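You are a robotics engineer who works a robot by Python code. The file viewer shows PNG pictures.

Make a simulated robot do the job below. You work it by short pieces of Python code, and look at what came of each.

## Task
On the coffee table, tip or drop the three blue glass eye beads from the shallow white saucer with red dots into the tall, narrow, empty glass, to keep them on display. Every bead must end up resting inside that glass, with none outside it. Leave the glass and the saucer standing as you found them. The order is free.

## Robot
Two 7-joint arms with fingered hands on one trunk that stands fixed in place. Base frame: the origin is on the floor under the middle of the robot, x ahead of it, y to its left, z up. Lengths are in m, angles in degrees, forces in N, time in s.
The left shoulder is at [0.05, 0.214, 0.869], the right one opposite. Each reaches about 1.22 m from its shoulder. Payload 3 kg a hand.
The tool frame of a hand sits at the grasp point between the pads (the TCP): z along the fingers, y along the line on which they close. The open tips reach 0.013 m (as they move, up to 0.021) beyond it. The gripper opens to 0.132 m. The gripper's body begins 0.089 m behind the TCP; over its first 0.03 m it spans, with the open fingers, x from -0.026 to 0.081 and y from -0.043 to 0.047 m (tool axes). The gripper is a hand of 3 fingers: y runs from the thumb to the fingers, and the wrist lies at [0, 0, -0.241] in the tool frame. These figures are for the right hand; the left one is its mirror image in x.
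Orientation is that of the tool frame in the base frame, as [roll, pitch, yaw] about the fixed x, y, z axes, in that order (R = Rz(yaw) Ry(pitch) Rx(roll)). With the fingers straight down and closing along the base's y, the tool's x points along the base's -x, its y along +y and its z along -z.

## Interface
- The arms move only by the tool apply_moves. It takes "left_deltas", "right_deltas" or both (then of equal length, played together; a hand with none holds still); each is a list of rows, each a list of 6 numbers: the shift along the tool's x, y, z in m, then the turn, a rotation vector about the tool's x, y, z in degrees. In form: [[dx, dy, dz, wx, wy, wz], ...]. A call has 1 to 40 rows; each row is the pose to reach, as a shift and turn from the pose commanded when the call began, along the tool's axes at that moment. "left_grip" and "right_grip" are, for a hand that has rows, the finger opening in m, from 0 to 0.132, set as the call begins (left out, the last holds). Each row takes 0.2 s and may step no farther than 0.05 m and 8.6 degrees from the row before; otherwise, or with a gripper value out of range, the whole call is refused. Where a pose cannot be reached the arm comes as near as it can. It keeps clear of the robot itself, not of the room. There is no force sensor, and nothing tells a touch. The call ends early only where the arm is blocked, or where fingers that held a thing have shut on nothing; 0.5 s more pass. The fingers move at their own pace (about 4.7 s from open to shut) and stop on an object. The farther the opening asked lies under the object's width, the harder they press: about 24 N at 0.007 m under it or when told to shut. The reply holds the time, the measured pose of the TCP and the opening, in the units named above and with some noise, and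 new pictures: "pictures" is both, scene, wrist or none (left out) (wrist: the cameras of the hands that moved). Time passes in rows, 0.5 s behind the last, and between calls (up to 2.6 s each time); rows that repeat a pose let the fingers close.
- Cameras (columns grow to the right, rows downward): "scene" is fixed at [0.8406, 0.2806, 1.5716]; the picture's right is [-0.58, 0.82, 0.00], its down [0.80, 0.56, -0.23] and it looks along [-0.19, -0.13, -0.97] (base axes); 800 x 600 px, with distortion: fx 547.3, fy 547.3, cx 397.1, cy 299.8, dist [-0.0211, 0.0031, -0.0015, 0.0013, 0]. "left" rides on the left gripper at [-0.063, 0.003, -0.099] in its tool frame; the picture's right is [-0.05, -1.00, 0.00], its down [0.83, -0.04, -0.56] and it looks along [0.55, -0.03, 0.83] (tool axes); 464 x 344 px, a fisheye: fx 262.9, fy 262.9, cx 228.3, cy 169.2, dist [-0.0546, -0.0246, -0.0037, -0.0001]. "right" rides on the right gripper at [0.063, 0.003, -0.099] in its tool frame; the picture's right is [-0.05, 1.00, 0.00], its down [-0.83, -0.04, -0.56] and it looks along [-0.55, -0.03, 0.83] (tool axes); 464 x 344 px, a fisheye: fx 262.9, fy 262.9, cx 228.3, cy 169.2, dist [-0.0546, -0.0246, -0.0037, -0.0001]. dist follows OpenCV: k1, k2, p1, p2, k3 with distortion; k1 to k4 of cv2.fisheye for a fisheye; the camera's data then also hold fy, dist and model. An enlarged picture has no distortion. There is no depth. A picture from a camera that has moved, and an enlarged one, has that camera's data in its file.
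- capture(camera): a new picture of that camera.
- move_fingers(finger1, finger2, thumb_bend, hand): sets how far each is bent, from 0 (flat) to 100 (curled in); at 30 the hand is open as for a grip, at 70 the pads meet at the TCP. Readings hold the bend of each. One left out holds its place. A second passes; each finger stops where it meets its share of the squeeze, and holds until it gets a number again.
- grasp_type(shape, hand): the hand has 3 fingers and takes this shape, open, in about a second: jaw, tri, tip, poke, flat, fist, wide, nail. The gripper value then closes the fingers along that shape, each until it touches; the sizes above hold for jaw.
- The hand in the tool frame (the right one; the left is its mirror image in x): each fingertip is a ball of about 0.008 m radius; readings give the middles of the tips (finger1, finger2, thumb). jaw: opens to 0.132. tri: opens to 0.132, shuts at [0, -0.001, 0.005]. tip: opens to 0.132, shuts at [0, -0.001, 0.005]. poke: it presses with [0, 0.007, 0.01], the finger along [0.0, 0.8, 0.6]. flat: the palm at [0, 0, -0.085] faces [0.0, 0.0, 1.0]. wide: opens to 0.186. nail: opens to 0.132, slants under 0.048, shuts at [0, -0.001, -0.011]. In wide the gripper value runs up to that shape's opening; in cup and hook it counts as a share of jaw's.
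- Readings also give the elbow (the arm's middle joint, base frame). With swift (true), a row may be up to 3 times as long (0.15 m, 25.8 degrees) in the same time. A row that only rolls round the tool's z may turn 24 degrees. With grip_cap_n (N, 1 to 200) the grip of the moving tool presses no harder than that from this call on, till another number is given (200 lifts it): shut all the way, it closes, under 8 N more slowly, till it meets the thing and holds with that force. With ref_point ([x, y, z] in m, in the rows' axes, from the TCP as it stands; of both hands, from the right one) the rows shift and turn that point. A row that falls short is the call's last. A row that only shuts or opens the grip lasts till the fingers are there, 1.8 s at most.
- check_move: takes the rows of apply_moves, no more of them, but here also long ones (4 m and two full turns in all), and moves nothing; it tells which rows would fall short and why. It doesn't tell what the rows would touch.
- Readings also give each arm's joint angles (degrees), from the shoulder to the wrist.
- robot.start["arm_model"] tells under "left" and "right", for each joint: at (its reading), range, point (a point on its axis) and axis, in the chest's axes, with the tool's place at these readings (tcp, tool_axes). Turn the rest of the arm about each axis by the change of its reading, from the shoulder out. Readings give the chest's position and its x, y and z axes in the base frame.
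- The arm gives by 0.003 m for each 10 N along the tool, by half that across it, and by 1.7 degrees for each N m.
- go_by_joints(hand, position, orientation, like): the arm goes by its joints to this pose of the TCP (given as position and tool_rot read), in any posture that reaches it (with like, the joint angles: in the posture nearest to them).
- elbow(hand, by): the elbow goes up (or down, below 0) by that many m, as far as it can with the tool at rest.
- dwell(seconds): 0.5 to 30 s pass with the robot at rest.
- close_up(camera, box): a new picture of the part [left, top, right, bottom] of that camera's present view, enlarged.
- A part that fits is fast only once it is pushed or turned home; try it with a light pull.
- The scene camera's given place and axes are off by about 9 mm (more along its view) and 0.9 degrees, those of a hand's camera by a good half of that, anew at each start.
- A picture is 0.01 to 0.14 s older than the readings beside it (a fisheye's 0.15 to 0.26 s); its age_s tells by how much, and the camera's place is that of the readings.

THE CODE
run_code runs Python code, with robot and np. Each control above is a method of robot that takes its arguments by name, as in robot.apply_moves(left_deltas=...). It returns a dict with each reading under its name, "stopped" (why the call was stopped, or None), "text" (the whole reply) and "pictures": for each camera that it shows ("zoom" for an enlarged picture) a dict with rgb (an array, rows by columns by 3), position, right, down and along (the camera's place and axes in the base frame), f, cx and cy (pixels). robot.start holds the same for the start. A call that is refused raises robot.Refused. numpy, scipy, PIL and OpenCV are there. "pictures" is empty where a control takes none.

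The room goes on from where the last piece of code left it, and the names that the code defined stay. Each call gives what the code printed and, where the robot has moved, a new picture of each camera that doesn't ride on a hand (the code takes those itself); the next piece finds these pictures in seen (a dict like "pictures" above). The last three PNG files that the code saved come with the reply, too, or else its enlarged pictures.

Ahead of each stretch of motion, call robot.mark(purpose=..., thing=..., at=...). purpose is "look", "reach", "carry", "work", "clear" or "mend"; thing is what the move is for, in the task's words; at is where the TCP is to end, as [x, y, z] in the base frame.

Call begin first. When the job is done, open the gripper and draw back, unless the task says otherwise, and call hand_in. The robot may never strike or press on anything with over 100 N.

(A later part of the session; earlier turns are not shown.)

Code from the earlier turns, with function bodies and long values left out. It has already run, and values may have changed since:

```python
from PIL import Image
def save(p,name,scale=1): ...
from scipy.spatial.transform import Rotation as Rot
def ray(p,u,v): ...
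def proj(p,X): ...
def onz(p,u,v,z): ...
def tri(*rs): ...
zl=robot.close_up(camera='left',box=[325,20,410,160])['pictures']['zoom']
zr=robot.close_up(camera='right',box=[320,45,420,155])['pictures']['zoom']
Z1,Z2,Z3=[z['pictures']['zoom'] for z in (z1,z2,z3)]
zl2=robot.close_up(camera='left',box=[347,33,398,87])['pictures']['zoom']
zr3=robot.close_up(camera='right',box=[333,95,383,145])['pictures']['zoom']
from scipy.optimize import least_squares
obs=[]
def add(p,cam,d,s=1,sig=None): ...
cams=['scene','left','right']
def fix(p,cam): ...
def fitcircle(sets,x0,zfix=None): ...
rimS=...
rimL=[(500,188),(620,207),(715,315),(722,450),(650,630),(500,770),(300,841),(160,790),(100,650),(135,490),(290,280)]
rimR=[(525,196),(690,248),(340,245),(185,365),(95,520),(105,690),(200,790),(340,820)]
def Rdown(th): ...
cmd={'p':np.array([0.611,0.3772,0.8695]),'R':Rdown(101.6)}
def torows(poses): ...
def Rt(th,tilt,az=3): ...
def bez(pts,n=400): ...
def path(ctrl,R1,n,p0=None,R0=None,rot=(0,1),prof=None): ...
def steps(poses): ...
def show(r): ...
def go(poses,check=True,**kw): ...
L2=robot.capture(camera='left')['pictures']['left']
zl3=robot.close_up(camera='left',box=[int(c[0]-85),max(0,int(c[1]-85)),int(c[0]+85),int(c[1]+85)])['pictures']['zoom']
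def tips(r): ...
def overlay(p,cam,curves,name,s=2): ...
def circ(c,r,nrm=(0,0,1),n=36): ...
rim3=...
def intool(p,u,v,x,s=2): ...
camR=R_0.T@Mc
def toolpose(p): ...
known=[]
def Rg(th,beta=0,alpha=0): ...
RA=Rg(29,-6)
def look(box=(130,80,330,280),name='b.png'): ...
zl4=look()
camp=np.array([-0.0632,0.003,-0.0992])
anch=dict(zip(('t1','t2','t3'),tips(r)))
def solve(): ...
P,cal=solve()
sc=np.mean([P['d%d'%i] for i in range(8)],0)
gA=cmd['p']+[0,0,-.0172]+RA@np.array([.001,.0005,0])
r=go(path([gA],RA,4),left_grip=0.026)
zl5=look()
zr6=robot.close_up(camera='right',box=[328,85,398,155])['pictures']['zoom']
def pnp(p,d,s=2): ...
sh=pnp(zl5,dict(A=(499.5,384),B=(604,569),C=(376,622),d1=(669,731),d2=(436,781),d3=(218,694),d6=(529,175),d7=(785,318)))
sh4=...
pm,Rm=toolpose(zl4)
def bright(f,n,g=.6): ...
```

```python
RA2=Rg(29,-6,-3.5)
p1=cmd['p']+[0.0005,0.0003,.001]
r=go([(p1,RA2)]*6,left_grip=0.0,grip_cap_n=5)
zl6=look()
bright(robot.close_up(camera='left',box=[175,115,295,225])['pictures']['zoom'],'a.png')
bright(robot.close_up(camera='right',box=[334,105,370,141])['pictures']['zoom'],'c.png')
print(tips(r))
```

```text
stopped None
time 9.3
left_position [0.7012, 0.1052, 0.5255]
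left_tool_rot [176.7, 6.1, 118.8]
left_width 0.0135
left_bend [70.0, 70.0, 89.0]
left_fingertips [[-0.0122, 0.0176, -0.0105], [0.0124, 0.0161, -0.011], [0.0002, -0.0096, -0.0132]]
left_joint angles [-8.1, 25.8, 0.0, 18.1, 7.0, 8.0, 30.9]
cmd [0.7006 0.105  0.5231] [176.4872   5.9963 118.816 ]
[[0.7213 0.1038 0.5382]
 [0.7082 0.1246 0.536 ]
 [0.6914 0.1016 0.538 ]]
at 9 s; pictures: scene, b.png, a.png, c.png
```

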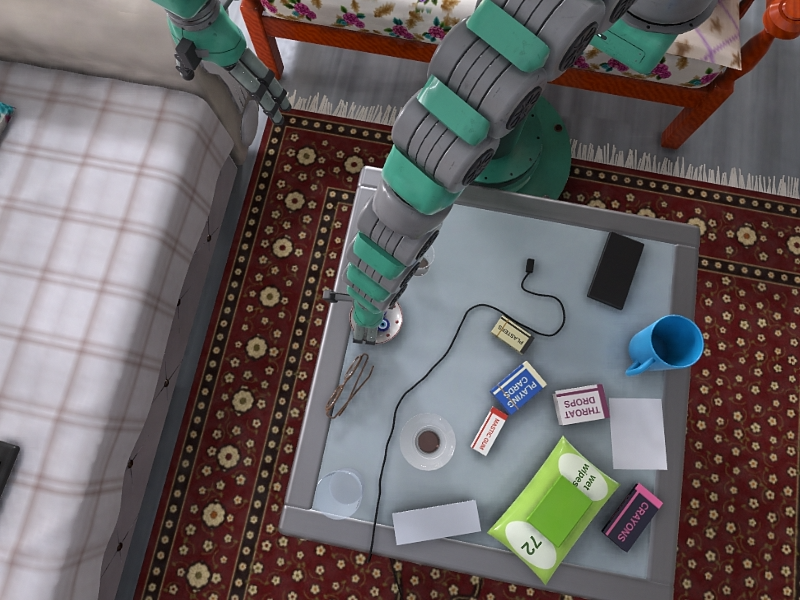

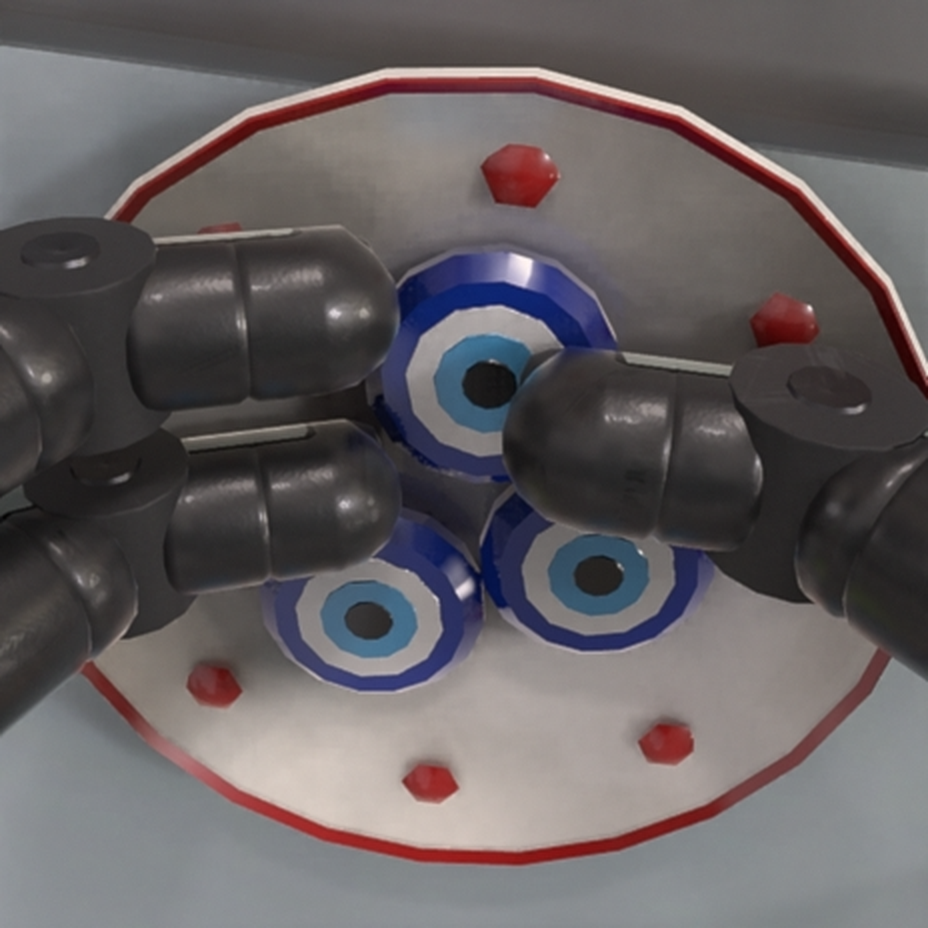

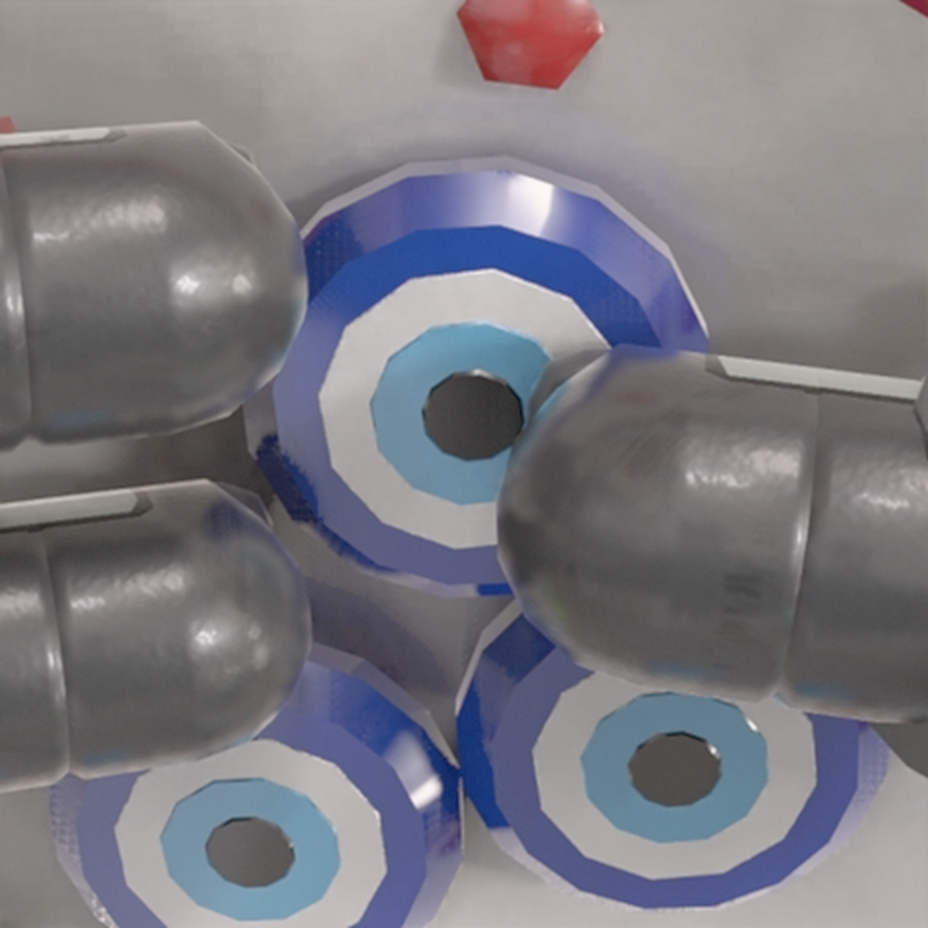

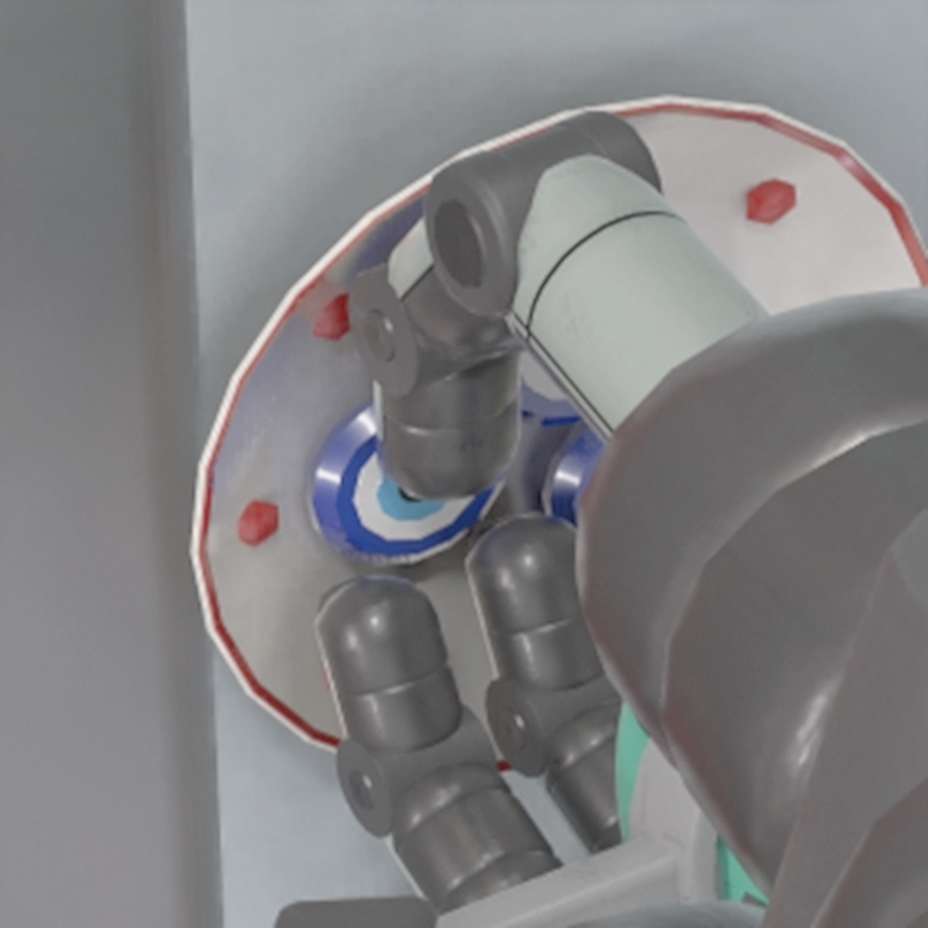

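```python
sh6=pnp(zl6,dict(B=(599,574),C=(368,620),d1=(666,743),d2=(430,783),d3=(214,685),d6=(520,175),d7=(784,322)))
pm,Rm=toolpose(zl6);print(pm,'true',pm-sh6)
for k in 'ABC': print(k,Rm.T@(P[k]+sh6-pm))
zr7=robot.close_up(camera='right',box=[334,105,370,141])['pictures']['zoom']
def rr(p,cam,u,v,sh=0,s=2):
    o,d=ray(fix(p,cam),(u+.5)/s-.5,(v+.5)/s-.5);return o-sh,d
for n,a,b in [('d6',(520,175),(258,522)),('d1',(666,743),(771,201)),('d7',(784,322),(335,317)),('ball1',(316,313),(380,632)),('ball2',(331,497),(526,572)),('thumb',(590,440),(452,432)),('hub1',(60,249),(357,785)),('hub2',(104,465),(513,722)),('hubT',(828,385),(378,335)),('nail1',(366,243),(327,595)),('nail2',(378,433),(474,538))]:
    X,e=tri(rr(zl6,'left',*a,sh6),rr(zr7,'right',*b));print(n,X,e,'r',np.linalg.norm((X-sc)[:2]).round(4),Rm.T@(X+sh6-pm))
print('before')
for n,a,b in [('d6',(529,175),(258,522)),('pupil',(499.5,384),(420,483)),('ball1',(287,312),(378,657)),('ball2',(291,496),(528,604)),('thumb',(688,434),(440,382)),('hub1',(32,250),(355,810)),('hub2',(64,469),(512,754)),('hubT',(925,392),(380,292))]:
    X,e=tri(rr(zl5,'left',*a,sh),rr(zr7,'right',*b));print(n,X,e,'r',np.linalg.norm((X-sc)[:2]).round(4))
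print(P['d6'],P['d1'],P['A'])
bright(robot.close_up(camera='left',box=[195,125,275,205])['pictures']['zoom'],'a.png',.5)
bright(robot.close_up(camera='left',box=[140,105,230,195])['pictures']['zoom'],'b.png',.5)
save(robot.close_up(camera='scene',box=[340,290,415,360])['pictures']['zoom'],'c.png')
```

```text
shift [-0.0011 -0.0002  0.0006] res [-1.   0.4 -0.3 -1.8 -1.3  0.9 -2.1 -0.9 -1.4 -2.5  2.4 -0.8  2.4  4. ]
[0.7017 0.1058 0.5262] true [0.7028 0.106  0.5255]
A [-0.0011 -0.0005 -0.0054]
B [ 0.0225 -0.0147 -0.0087]
C [ 0.0315  0.0122 -0.0082]
d6 [0.7119 0.0851 0.5291] [0.0, 0.0] r 0.0409 [-0.023  -0.0021 -0.0013]
d1 [0.6553 0.136  0.5299] [0.0002, 0.0002] r 0.0415 [ 0.0484 -0.0266 -0.0112]
d7 [0.6805 0.083  0.5294] [0.0001, 0.0001] r 0.0415 [-0.0098 -0.0305 -0.0046]
ball1 [0.7224 0.1048 0.5386] [0.0002, 0.0002] r 0.0328 [-0.0119  0.0172 -0.0109]
ball2 [0.7107 0.123  0.5371] [0.0004, 0.0004] r 0.0163 [ 0.0097  0.0158 -0.0118]
thumb [0.6918 0.1023 0.5372] [0.0, 0.0] r 0.0199 [ 0.0007 -0.0107 -0.0125]
hub1 [0.7455 0.1107 0.5415] [0.0005, 0.0005] r 0.0523 [-0.0181  0.0404 -0.0118]
hub2 [0.7326 0.1297 0.5412] [0.0007, 0.0007] r 0.0389 [ 0.0047  0.0383 -0.0141]
hubT [0.6785 0.0832 0.5417] [0.0001, 0.0001] r 0.042 [-0.01   -0.0314 -0.017 ]
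nail1 [0.7212 0.0994 0.53  ] [0.0001, 0.0001] r 0.0351 [-0.0151  0.0131 -0.0021]
nail2 [0.7092 0.1174 0.53  ] [0.0002, 0.0002] r 0.0155 [ 0.0063  0.0114 -0.0046]
before
d6 [0.7118 0.0848 0.5296] [0.0, 0.0] r 0.0411
pupil [0.7021 0.1052 0.5306] [0.0, 0.0] r 0.0185
ball1 [0.7261 0.106  0.539 ] [0.0002, 0.0002] r 0.0355
ball2 [0.7156 0.1256 0.5367] [0.0002, 0.0002] r 0.0215
thumb [0.6848 0.0968 0.5381] [0.0001, 0.0001] r 0.027
hub1 [0.748  0.1097 0.5452] [0.0003, 0.0003] r 0.055
hub2 [0.7373 0.1312 0.5417] [0.0004, 0.0004] r 0.0438
hubT [0.6719 0.0793 0.5443] [0.0002, 0.0002] r 0.0483
[0.7119 0.0847 0.5304] [0.6556 0.1361 0.5304] [0.7024 0.1052 0.5309]
at 9 s; pictures: a.png, b.png, c.png
```

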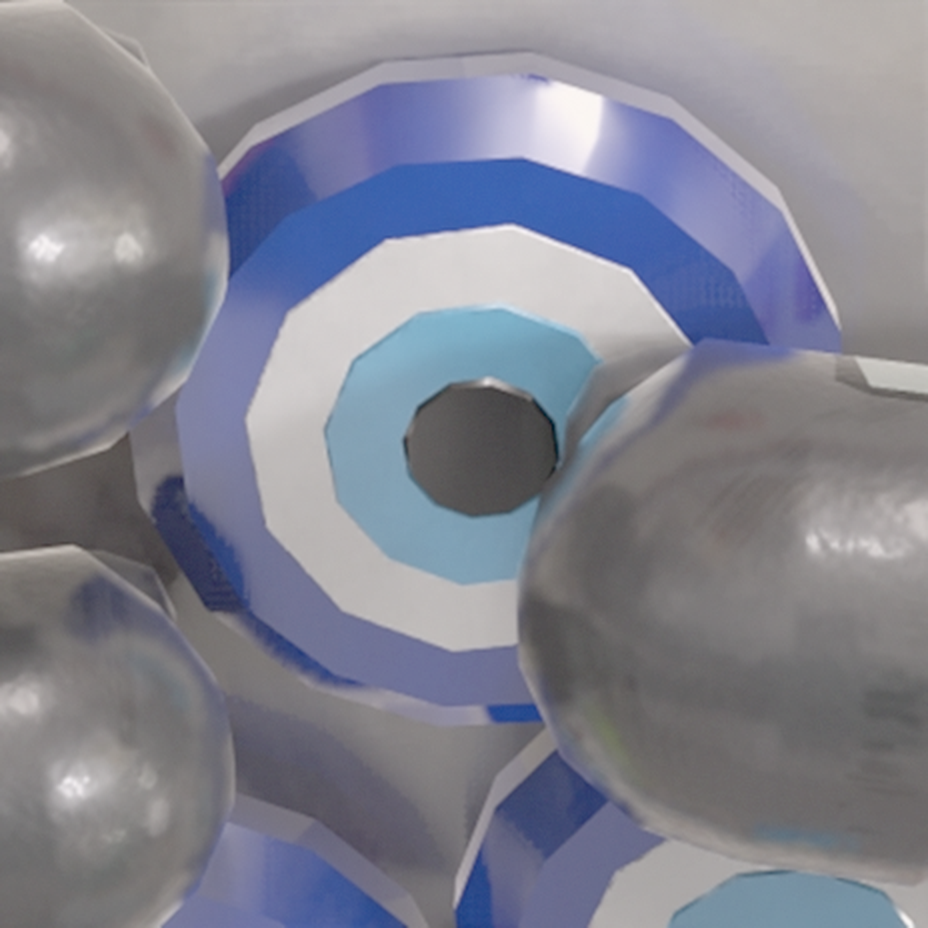

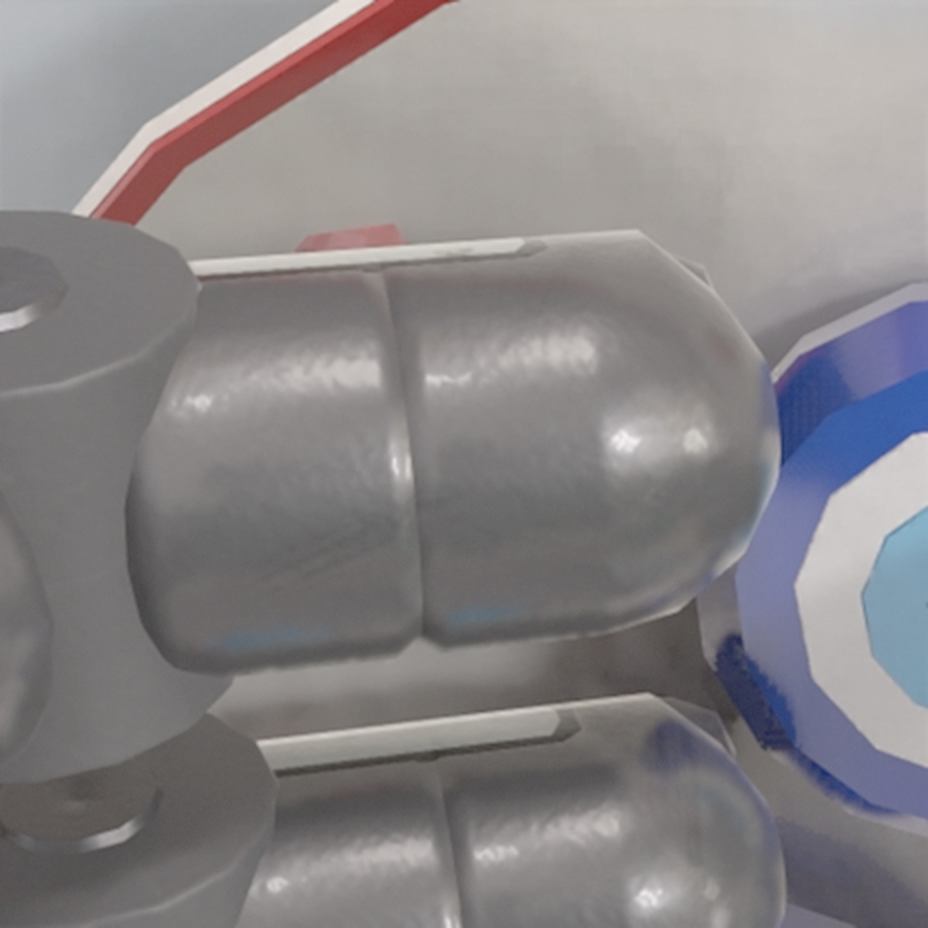

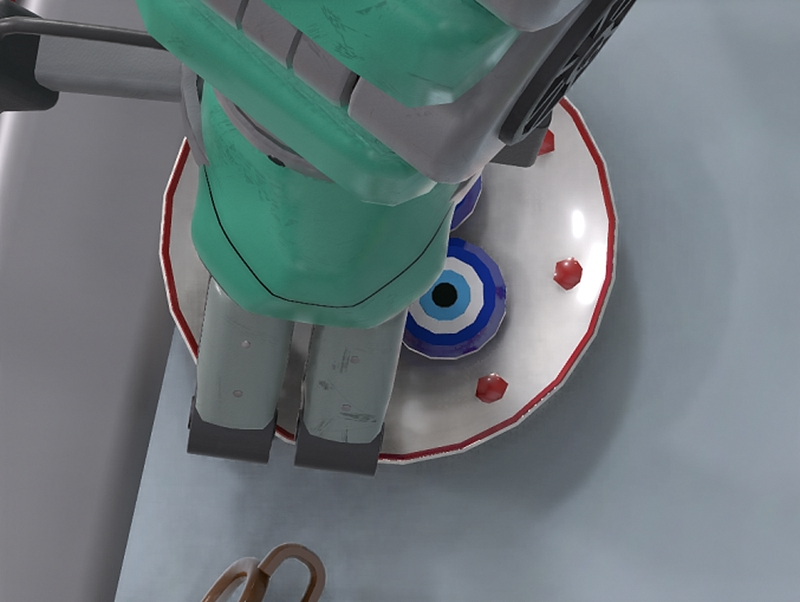

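```python
def oz(p,cam,u,v,z,sh=0,s=1):
    o,d=rr(p,cam,u,v,sh,s);return o+d*(z-o[2])/d[2]
sh3=pnp(zl3,dict(A=(509.5,385),B=(578.5,539),C=(406,570),d0=(739,542),d1=(620,680),d2=(440.5,710),d4=(222,450),d5=(323,275),d6=(542,229),d7=(720,351)))
E=[(zl2,'left',0,2,[(724,0),(680,235),(565,730),(521,927)]),(zr3,'right',0,2,[(73,0),(92,500),(109,927)]),(Z3,'scene',0,1,[(234,0),(209,120),(152,375),(104,600)]),(zl3,'left',sh3,2,[(0,76),(360,160),(740,232),(927,272)])]
nrm=np.array([np.cos(np.radians(-64.2)),np.sin(np.radians(-64.2)),0])
for z in (.512,.515,.518,.521,.524):
    print(z,[np.round([(oz(p,c,u,v,z,s_,s)-sc)@nrm*1000 for u,v in pts],1) for p,c,s_,s,pts in E])
rim=fitcircle([(fix(Z3,'scene'),1,rimS),(fix(zl2,'left'),2,rimL),(fix(zr3,'right'),2,rimR),(fix(zl3,'left'),2,rim3)],[.69,.12,.53,.05]);print(rim)
for n,(u,v) in dict(s1=(258,180),s2=(250,232),s3=(240,250),s4=(170,252)).items():
    for z in (.52,.535):
        X=oz(L2,'left',u,v,z,sh3,2)-sc;print(n,z,np.hypot(*X[:2]).round(4),np.degrees(np.arctan2(X[1],X[0])).round(1))
for x in (.80,.84,.88,.92,.96,1.0,1.02,1.04):
    for tilt in range(0,50,2):
        t=robot.check_move(left_deltas=torows([([.70,.12,.68],Rdown(60)),([x,.25,.69],Rt(93,tilt))]))['text']
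        if t.startswith('every'): print(x,tilt);break
```

```text
shift [-0.0005  0.0002  0.0013] res [-0.2  0.1 -0.2 -0.1 -0.1  0.3  0.   0.3  0.1 -0.2  0.2  0.   0.2  0.
  0.1 -0.1  0.1 -0.3 -0.2  0. ]
0.512 [array([50.8, 51.8, 50.1, 49.7]), array([40.9, 42.4, 43.8]), array([44.7, 45. , 46.5, 47.3]), array([44.1, 42. , 42.1, 41.5])]
0.515 [array([48.8, 49.8, 48.1, 47.7]), array([42. , 43.4, 44.8]), array([44.3, 44.6, 46.1, 46.9]), array([44.6, 42.6, 42.7, 42.1])]
0.518 [array([46.7, 47.8, 46.1, 45.7]), array([43. , 44.4, 45.8]), array([44. , 44.3, 45.8, 46.6]), array([45.2, 43.2, 43.3, 42.7])]
0.521 [array([44.7, 45.8, 44.1, 43.7]), array([44. , 45.5, 46.8]), array([43.6, 43.9, 45.4, 46.2]), array([45.7, 43.8, 43.9, 43.3])]
0.524 [array([42.7, 43.7, 42.1, 41.7]), array([45. , 46.5, 47.8]), array([43.3, 43.6, 45.1, 45.9]), array([46.3, 44.4, 44.4, 43.9])]
(array([0.6942, 0.122 , 0.535 , 0.0519]), np.float64(0.0011399023519434726))
s1 0.52 0.0841 14.9
s1 0.535 0.08 10.5
s2 0.52 0.0858 30.5
s2 0.535 0.0799 25.9
s3 0.52 0.0916 35.8
s3 0.535 0.0846 31.4
s4 0.52 0.1283 35.2
s4 0.535 0.1184 32.0
0.8 0
0.84 0
0.88 4
0.92 12
0.96 20
1.0 30
1.02 34
1.04 40
at 9 s; pictures: scene
```

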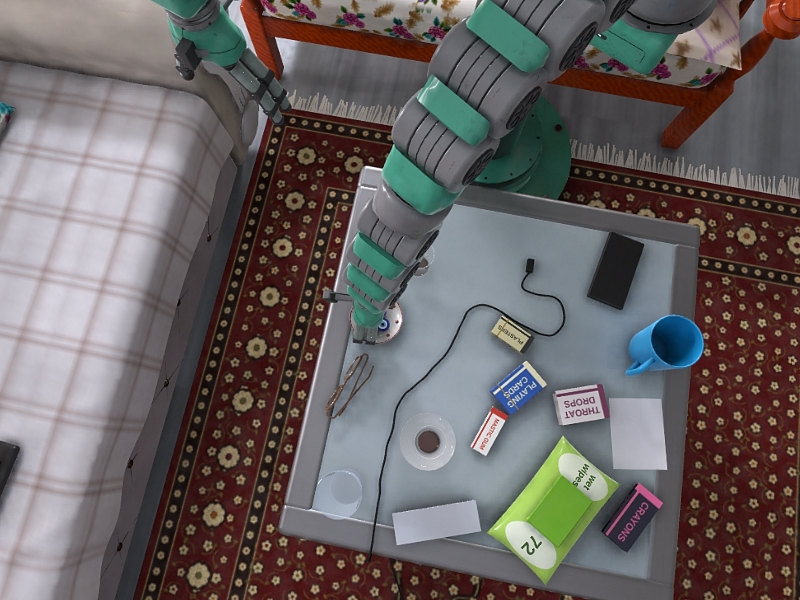

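```python
SC=np.array([.6944,.1219,.535])
RS=Rg(57,-12)
hov=np.array([SC[0],SC[1],.578])
robot.mark(purpose='mend',thing='shallow white saucer with red dots',at=[float(a) for a in hov])
ps=path([cmd['p']+[0,0,.04],hov],RS,10,rot=(.12,1));print(steps(ps))
r=go(ps,left_grip=0.132)
r=robot.grasp_type(shape='jaw',hand='left');show(r)
L3=robot.capture(camera='left')['pictures']['left'];save(L3,'a.png',2)
zl7=look((130,50,330,250))
for k in P: print(k,proj(fix(zl7,'left'),P[k])*2)
```

```text
(np.float64(0.008825634185331608), np.float64(4.788774945876159))
stopped None
time 11.6
left_position [0.6953, 0.1219, 0.5758]
left_tool_rot [-180.0, 12.3, 147.1]
left_width 0.1321
left_bend [29.0, 30.0, 29.0]
left_fingertips [[-0.0126, 0.0751, 0.0059], [0.0124, 0.074, 0.0053], [0.0001, -0.0747, 0.0044]]
left_joint angles [-8.8, 22.7, 3.5, 21.4, 13.5, 5.3, 46.4]
cmd [0.6944 0.1219 0.578 ] [-180.   12.  147.]
stopped None
time 12.5
left_position [0.695, 0.1216, 0.5756]
left_tool_rot [-179.9, 12.2, 147.0]
left_width 0.1321
left_bend [29.0, 30.0, 29.0]
left_fingertips [[-0.0126, 0.0751, 0.0059], [0.0124, 0.074, 0.0053], [0.0001, -0.0747, 0.0044]]
left_joint angles [-8.7, 22.7, 3.4, 21.4, 13.5, 5.3, 46.5]
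A [[548.5643 334.7381]]
B [[543.1336 511.9262]]
C [[367.0333 475.2192]]
corner [[-3275.6878 -2914.2082]]
d0 [[683.8198 576.0479]]
d1 [[517.678  669.8754]]
d2 [[332.204  633.9851]]
d3 [[216.4151 479.5861]]
d4 [[245.4553 277.0575]]
d5 [[426.9734 151.5934]]
d6 [[643.192  202.8129]]
d7 [[744.4813 387.0662]]
plug [[ 378.3099 1572.8561]]
t1 [[473.4931 192.4173]]
t2 [[388.5123 345.679 ]]
t3 [[735.6271 460.7656]]
at 13 s; pictures: scene, a.png, b.png
```

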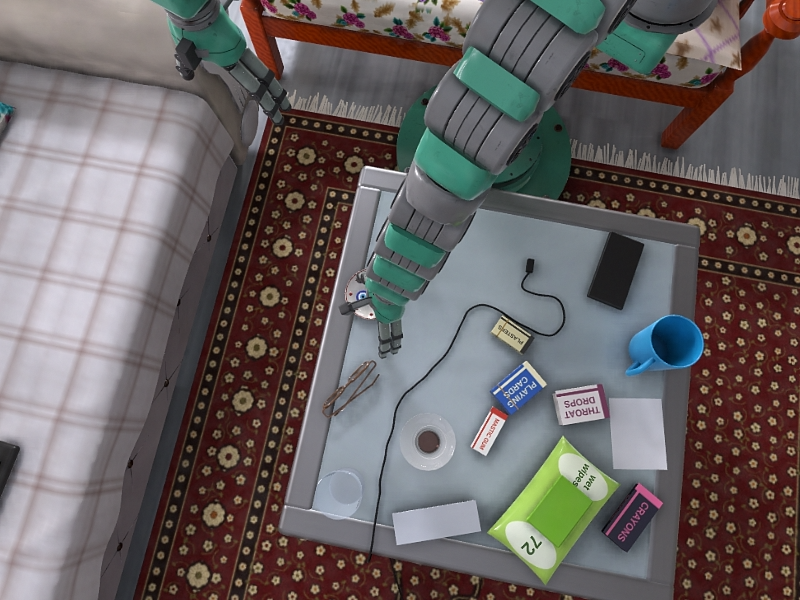

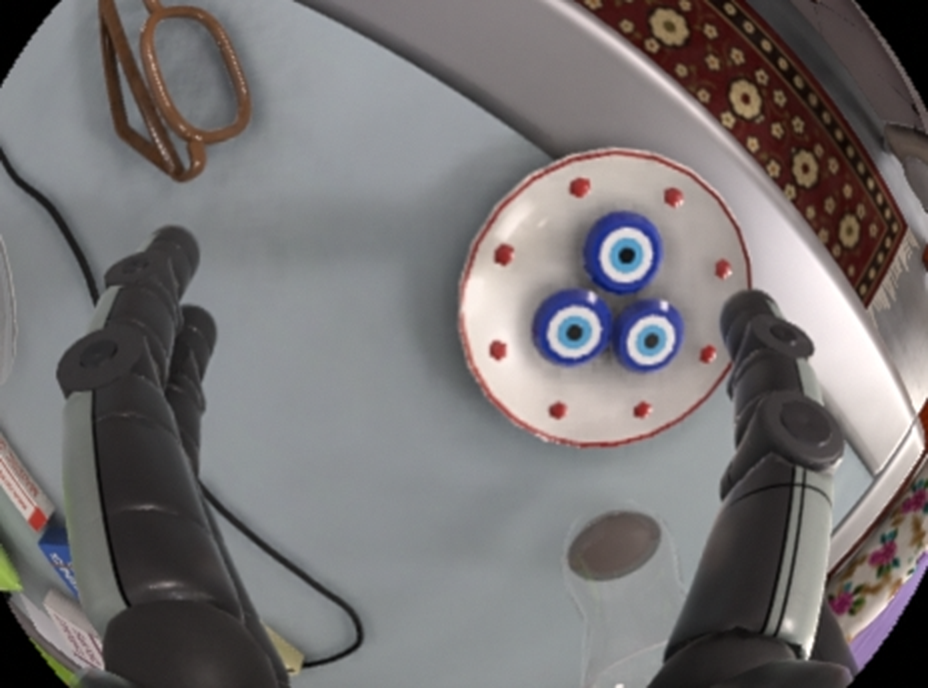

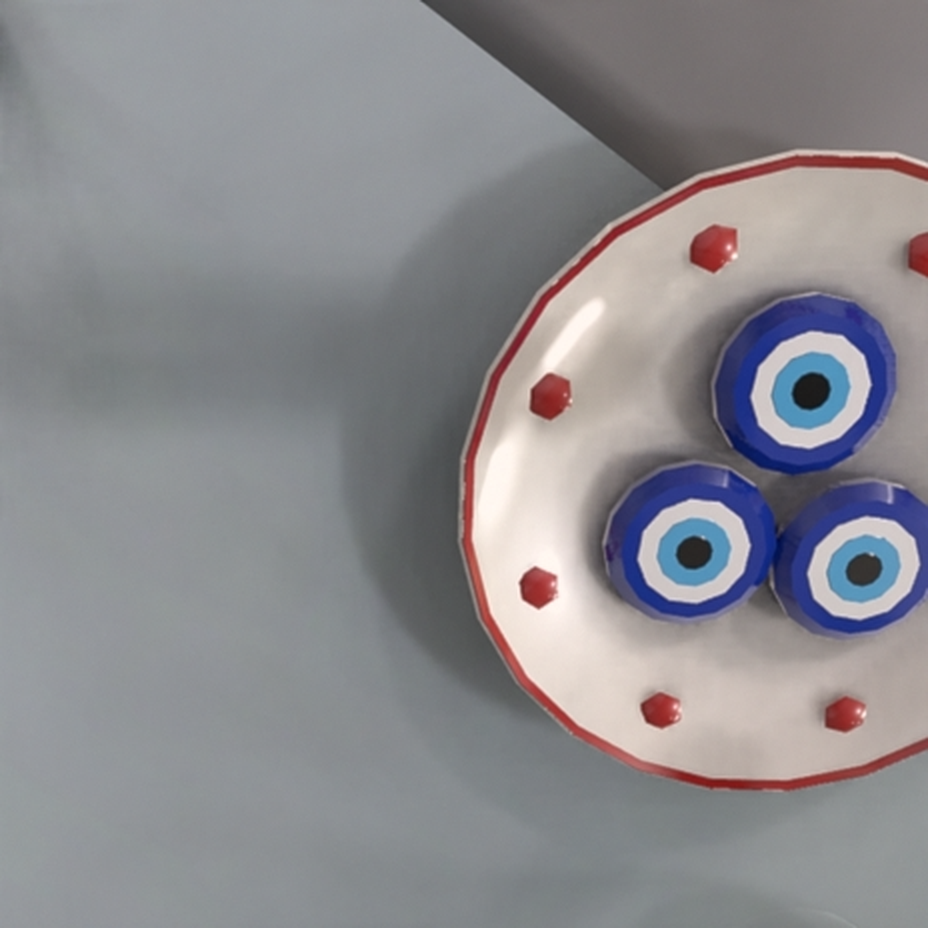

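```python
zl8=look((220,62,390,232),'a.png')
zr8=robot.close_up(camera='right',box=[315,50,410,145])['pictures']['zoom'];save(zr8,'b.png',2)
zs=robot.close_up(camera='scene',box=[300,240,460,430])['pictures']['zoom'];save(zs,'c.png')
dd=[(580,187),(674,197),(724,269),(708,354),(643,410),(558,410),(498,350),(505,255)]
X=np.array([oz(L3,'left',u,v,.5304,0,2) for u,v in dd]);print(X.mean(0),np.linalg.norm(X-X.mean(0),axis=1))
for u,v in ((627,256),(651,341),(575,332)): print(oz(L3,'left',u,v,.531,0,2)-X.mean(0))
print('tea rim',tri(rr(Z1,'scene',490,134,0,1),rr(zr,'right',279,186,0,1),rr(zl,'left',143,409,0,1)))
```

```text
[0.6609 0.0849 0.5304] [0.0414 0.0413 0.0419 0.0414 0.0413 0.0412 0.0417 0.0412]
[ 0.0143 -0.0101  0.0006]
[-0.0167 -0.0059  0.0006]
[-0.0001  0.0163  0.0006]
tea rim (array([0.5595, 0.1258, 0.6039]), [0.0008, 0.0008, 0.0007])
at 13 s; pictures: a.png, b.png, c.png
```

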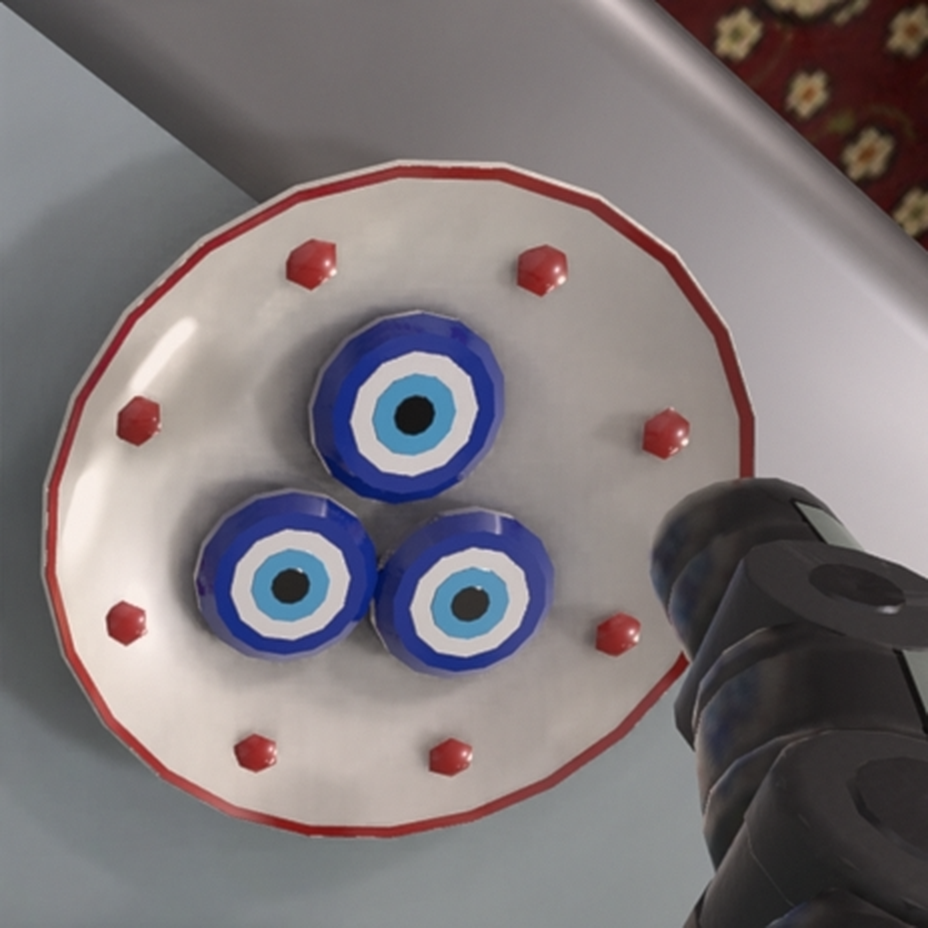

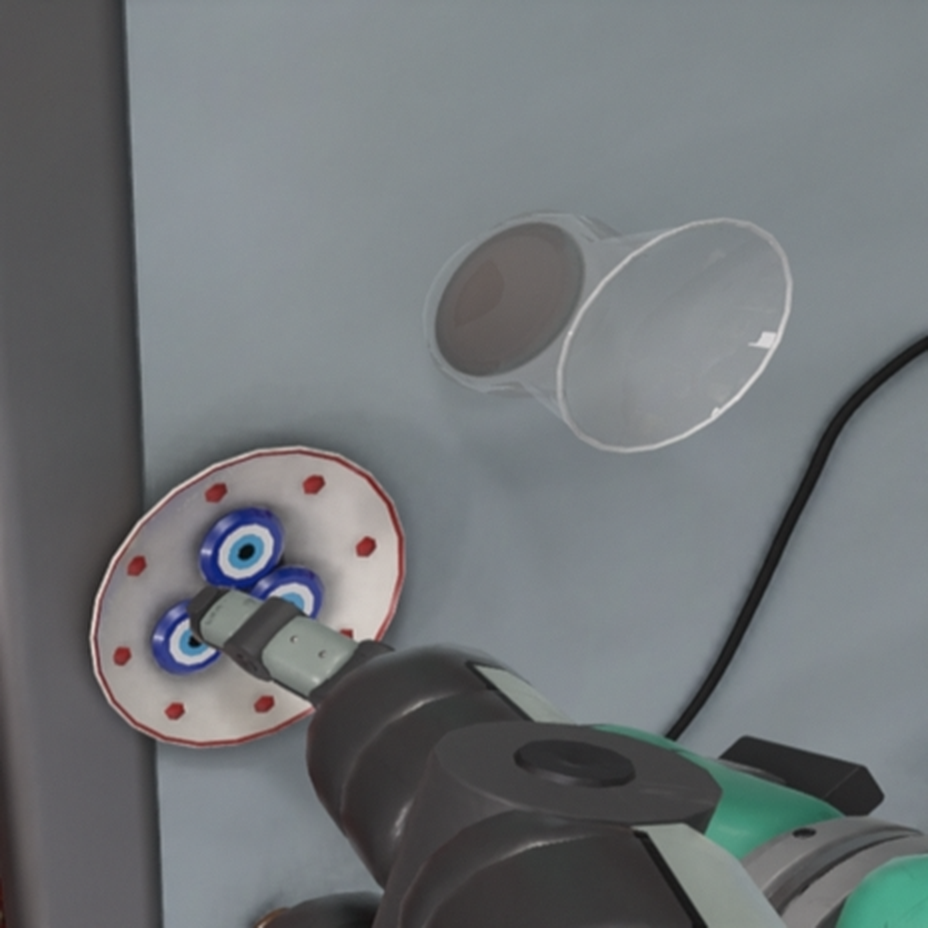

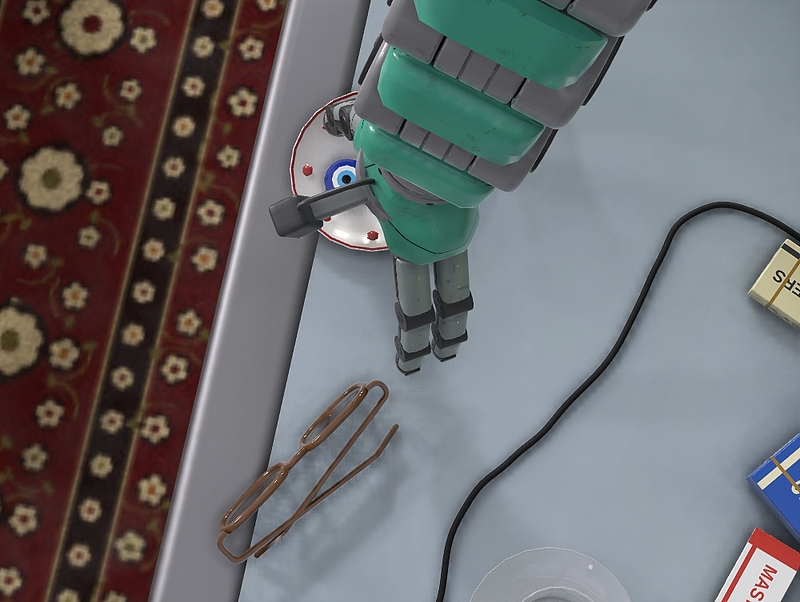

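```python
prs=[((312,263),(176,711)),((542,269),(122,656)),((666,433),(137,566)),((618,634),(216,492)),((451,756),(314,484)),((256,752),(366,547)),((139,420),(264,704))]
Y=np.array([tri(rr(zl8,'left',*a),rr(zr8,'right',*b))[0] for a,b in prs]);print(Y)
so=least_squares(lambda x:np.linalg.norm(Y[:,:2]-x[:2],axis=1)-x[2],[.66,.085,.04]);print(so.x)
Yr=np.array([oz(zr8,'right',*b,.5304,0,2) for a,b in prs]);so2=least_squares(lambda x:np.linalg.norm(Yr[:,:2]-x[:2],axis=1)-x[2],[.66,.085,.04]);print(so2.x)
S1=np.r_[so2.x[:2],.534]
gS=S1-RS@np.array([0,0.001,0.004])
robot.mark(purpose='reach',thing='shallow white saucer with red dots',at=[float(a) for a in gS])
ps=path([gS+[0,0,.042],gS+[0,0,.024]],RS,6);print(steps(ps))
r=go(ps,left_grip=0.116)
print(tips(r))
L4=robot.capture(camera='left')['pictures']['left'];save(L4,'a.png',2)
zl9=look((130,50,330,250))
zr9=robot.close_up(camera='right',box=[315,70,395,150])['pictures']['zoom'];save(zr9,'c.png',2)
```

```text
[[0.7014 0.0788 0.5318]
 [0.685  0.0519 0.5316]
 [0.6543 0.0446 0.5317]
 [0.6273 0.0609 0.5312]
 [0.6202 0.0916 0.531 ]
 [0.6368 0.1185 0.5307]
 [0.6943 0.1092 0.5312]]
[0.6608 0.0852 0.0412]
[0.6609 0.0858 0.0412]
(np.float64(0.013854900909281353), np.float64(6.087893309716097e-15))
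stopped None
time 14.1
left_position [0.6613, 0.0843, 0.5626]
left_tool_rot [-179.9, 12.1, 147.0]
left_width 0.1153
left_bend [35.0, 35.0, 35.0]
left_fingertips [[-0.0116, 0.0663, 0.0049], [0.012, 0.0657, 0.005], [-0.0005, -0.0669, 0.0044]]
left_joint angles [-13.2, 22.5, 4.1, 23.1, 15.7, 3.1, 47.1]
cmd [0.6597 0.0854 0.5619] [180.  12. 147.]
[[0.7078 0.1331 0.5601]
 [0.6881 0.1452 0.5551]
 [0.626  0.0274 0.5585]]
at 14 s; pictures: scene, a.png, b.png, c.png
```

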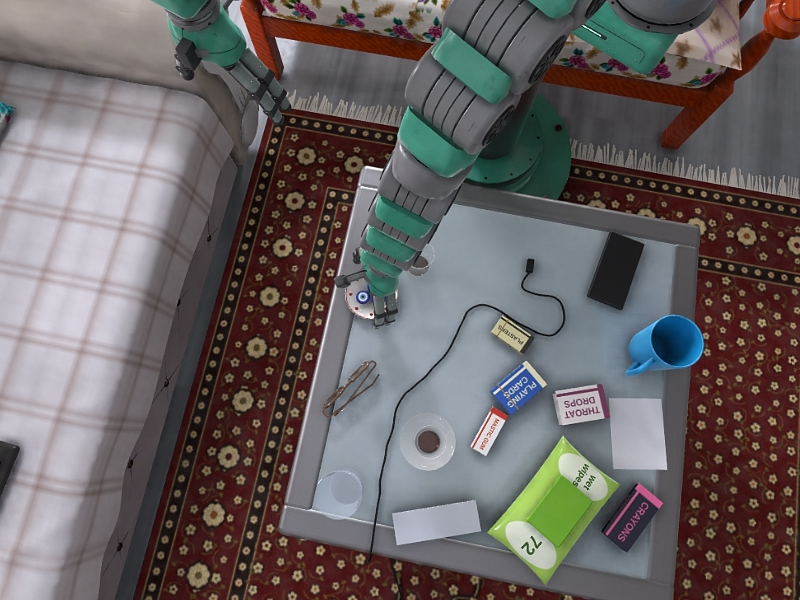

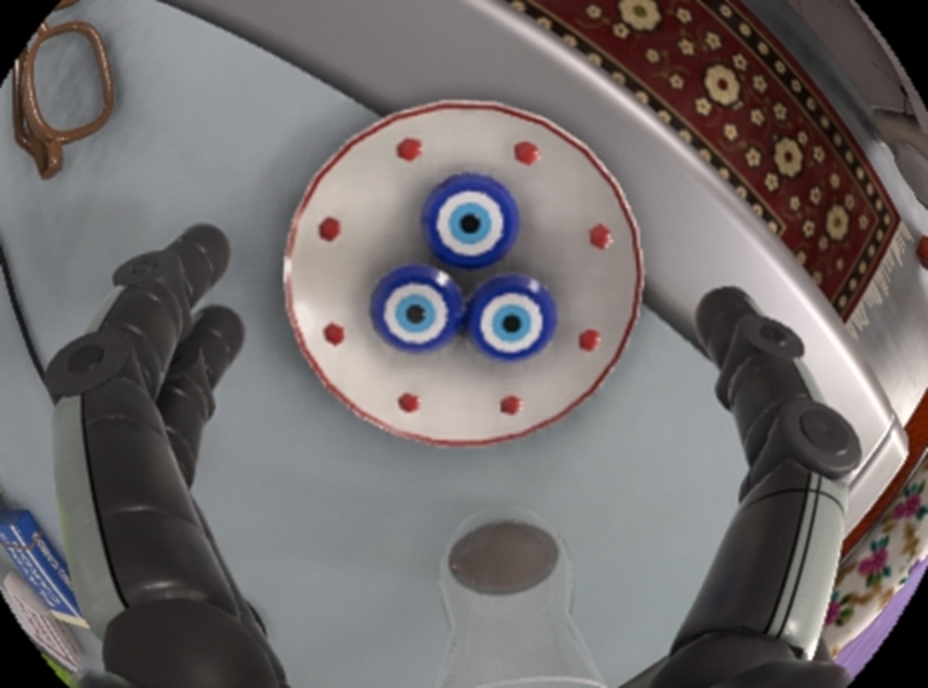

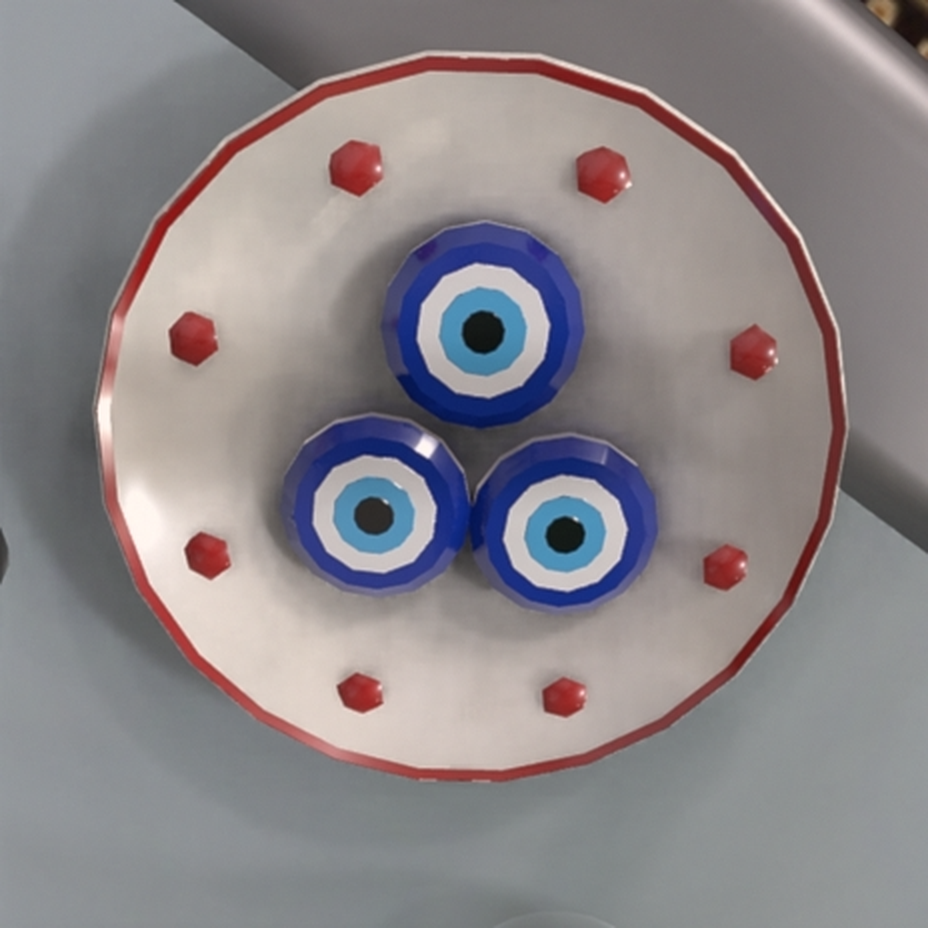

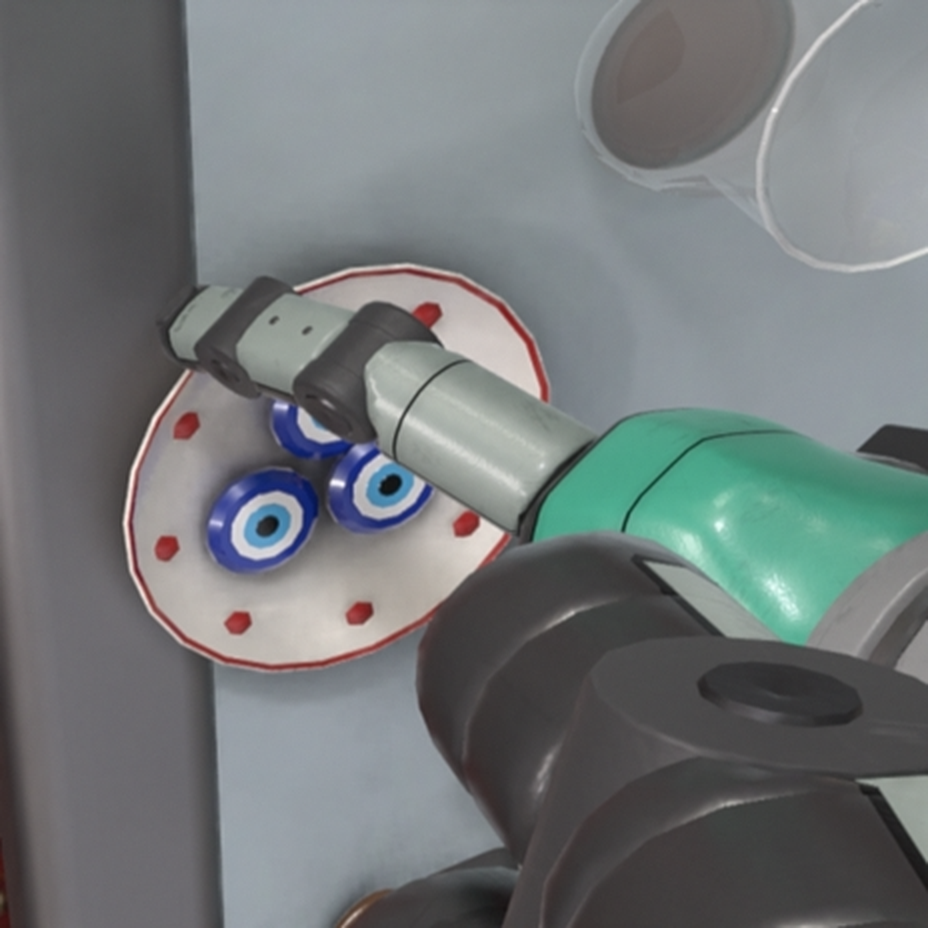

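```python
ang=np.radians(45*np.arange(8))
def saucer_pose(p,dots,R0=None,c0=None,s=2):
    # dots: index->pixel, clockwise seen from above; gives the rim's centre and the saucer's axes
    q=fix(p,'left');pm,Rm=toolpose(p);ks=list(dots)
    mod=np.stack([.0412*np.cos(-ang),.0412*np.sin(-ang),-.0046+0*ang],1)[ks]
    R0=Rot.from_euler('z',-9,degrees=True).as_matrix() if R0 is None else R0
    c0=S1 if c0 is None else c0
    def f(x): return (((proj(q,x[:3]+mod@(Rot.from_rotvec(x[3:]).as_matrix()@R0).T)+.5)*s-.5)-np.array([dots[k] for k in ks])).ravel()
    so=least_squares(f,np.r_[c0,0,0,0]);c=so.x[:3];R=Rot.from_rotvec(so.x[3:]).as_matrix()@R0
    print('res',np.abs(so.fun).max().round(1),'centre',c,'normal',R[:,2],'yaw',np.degrees(np.arctan2(R[1,0],R[0,0])).round(1),'| tool: c',Rm.T@(c-pm),'n',Rm.T@R[:,2])
    return c,R,Rm.T@(c-pm),Rm.T@R
c,R,ct,Rts=saucer_pose(zl9,dict(enumerate([(356,167),(603,174),(754,352),(725,567),(564,697),(360,692),(208,555),(193,338)])))
print(toolpose(zl9)[0])
for t in r['left_fingertips']:
    v=RS@(np.array(t)-ct);print(v,np.hypot(*v[:2]))
```

```text
res 0.9 centre [0.6608 0.0867 0.5363] normal [-0.0062  0.011   0.9999] yaw -9.2 | tool: c [0.0066 0.0008 0.0255] n [-0.1993  0.0068 -0.9799]
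[0.6612 0.0854 0.5626]
[0.047  0.0476 0.0239] 0.06690405432228735
[0.0273 0.0597 0.0189] 0.0656272499512881
[-0.0347 -0.0581  0.0221] 0.06772053767384323
at 14 s; pictures: none, as the robot has not moved
```

```python
gS=cmd['p']+[-.0004,.0005,-.0255]
robot.mark(purpose='reach',thing='shallow white saucer with red dots',at=[float(a) for a in gS])
r=go(path([gS],RS,4));print(tips(r))
if r['stopped'] is None and r['left_position'][2]<gS[2]+.003:
    r=go([(gS,RS)]*2,left_grip=0.09,grip_cap_n=10);print(tips(r))
L5=robot.capture(camera='left')['pictures']['left'];save(L5,'a.png',2)
zl10=look((100,50,360,310))
zr10=robot.close_up(camera='right',box=[315,70,395,150])['pictures']['zoom'];save(zr10,'c.png',2)
```

```text
stopped None
time 15.4
left_position [0.6586, 0.0856, 0.5367]
left_tool_rot [-179.9, 12.1, 147.0]
left_width 0.1153
left_bend [35.0, 35.0, 35.0]
left_fingertips [[-0.0116, 0.0663, 0.0049], [0.012, 0.0657, 0.005], [0.0, -0.0677, 0.0037]]
left_joint angles [-15.0, 23.7, 5.9, 22.6, 15.5, 2.6, 45.1]
cmd [0.6593 0.0859 0.5364] [180.  12. 147.]
[[0.7051 0.1344 0.5342]
 [0.6854 0.1465 0.5292]
 [0.6224 0.0284 0.5332]]
stopped None
time 16.7
left_position [0.6601, 0.0864, 0.5369]
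left_tool_rot [179.7, 12.1, 146.9]
left_width 0.0946
left_bend [41.0, 41.0, 41.0]
left_fingertips [[-0.0112, 0.0559, 0.0044], [0.0124, 0.0554, 0.0046], [-0.0005, -0.0548, 0.0042]]
left_joint angles [-14.5, 23.6, 5.4, 22.7, 15.6, 2.6, 45.7]
cmd [0.6593 0.0859 0.5364] [180.  12. 147.]
[[0.7005 0.1268 0.5352]
 [0.681  0.139  0.5301]
 [0.6314 0.0397 0.5326]]
at 17 s; pictures: scene, a.png, b.png, c.png
```

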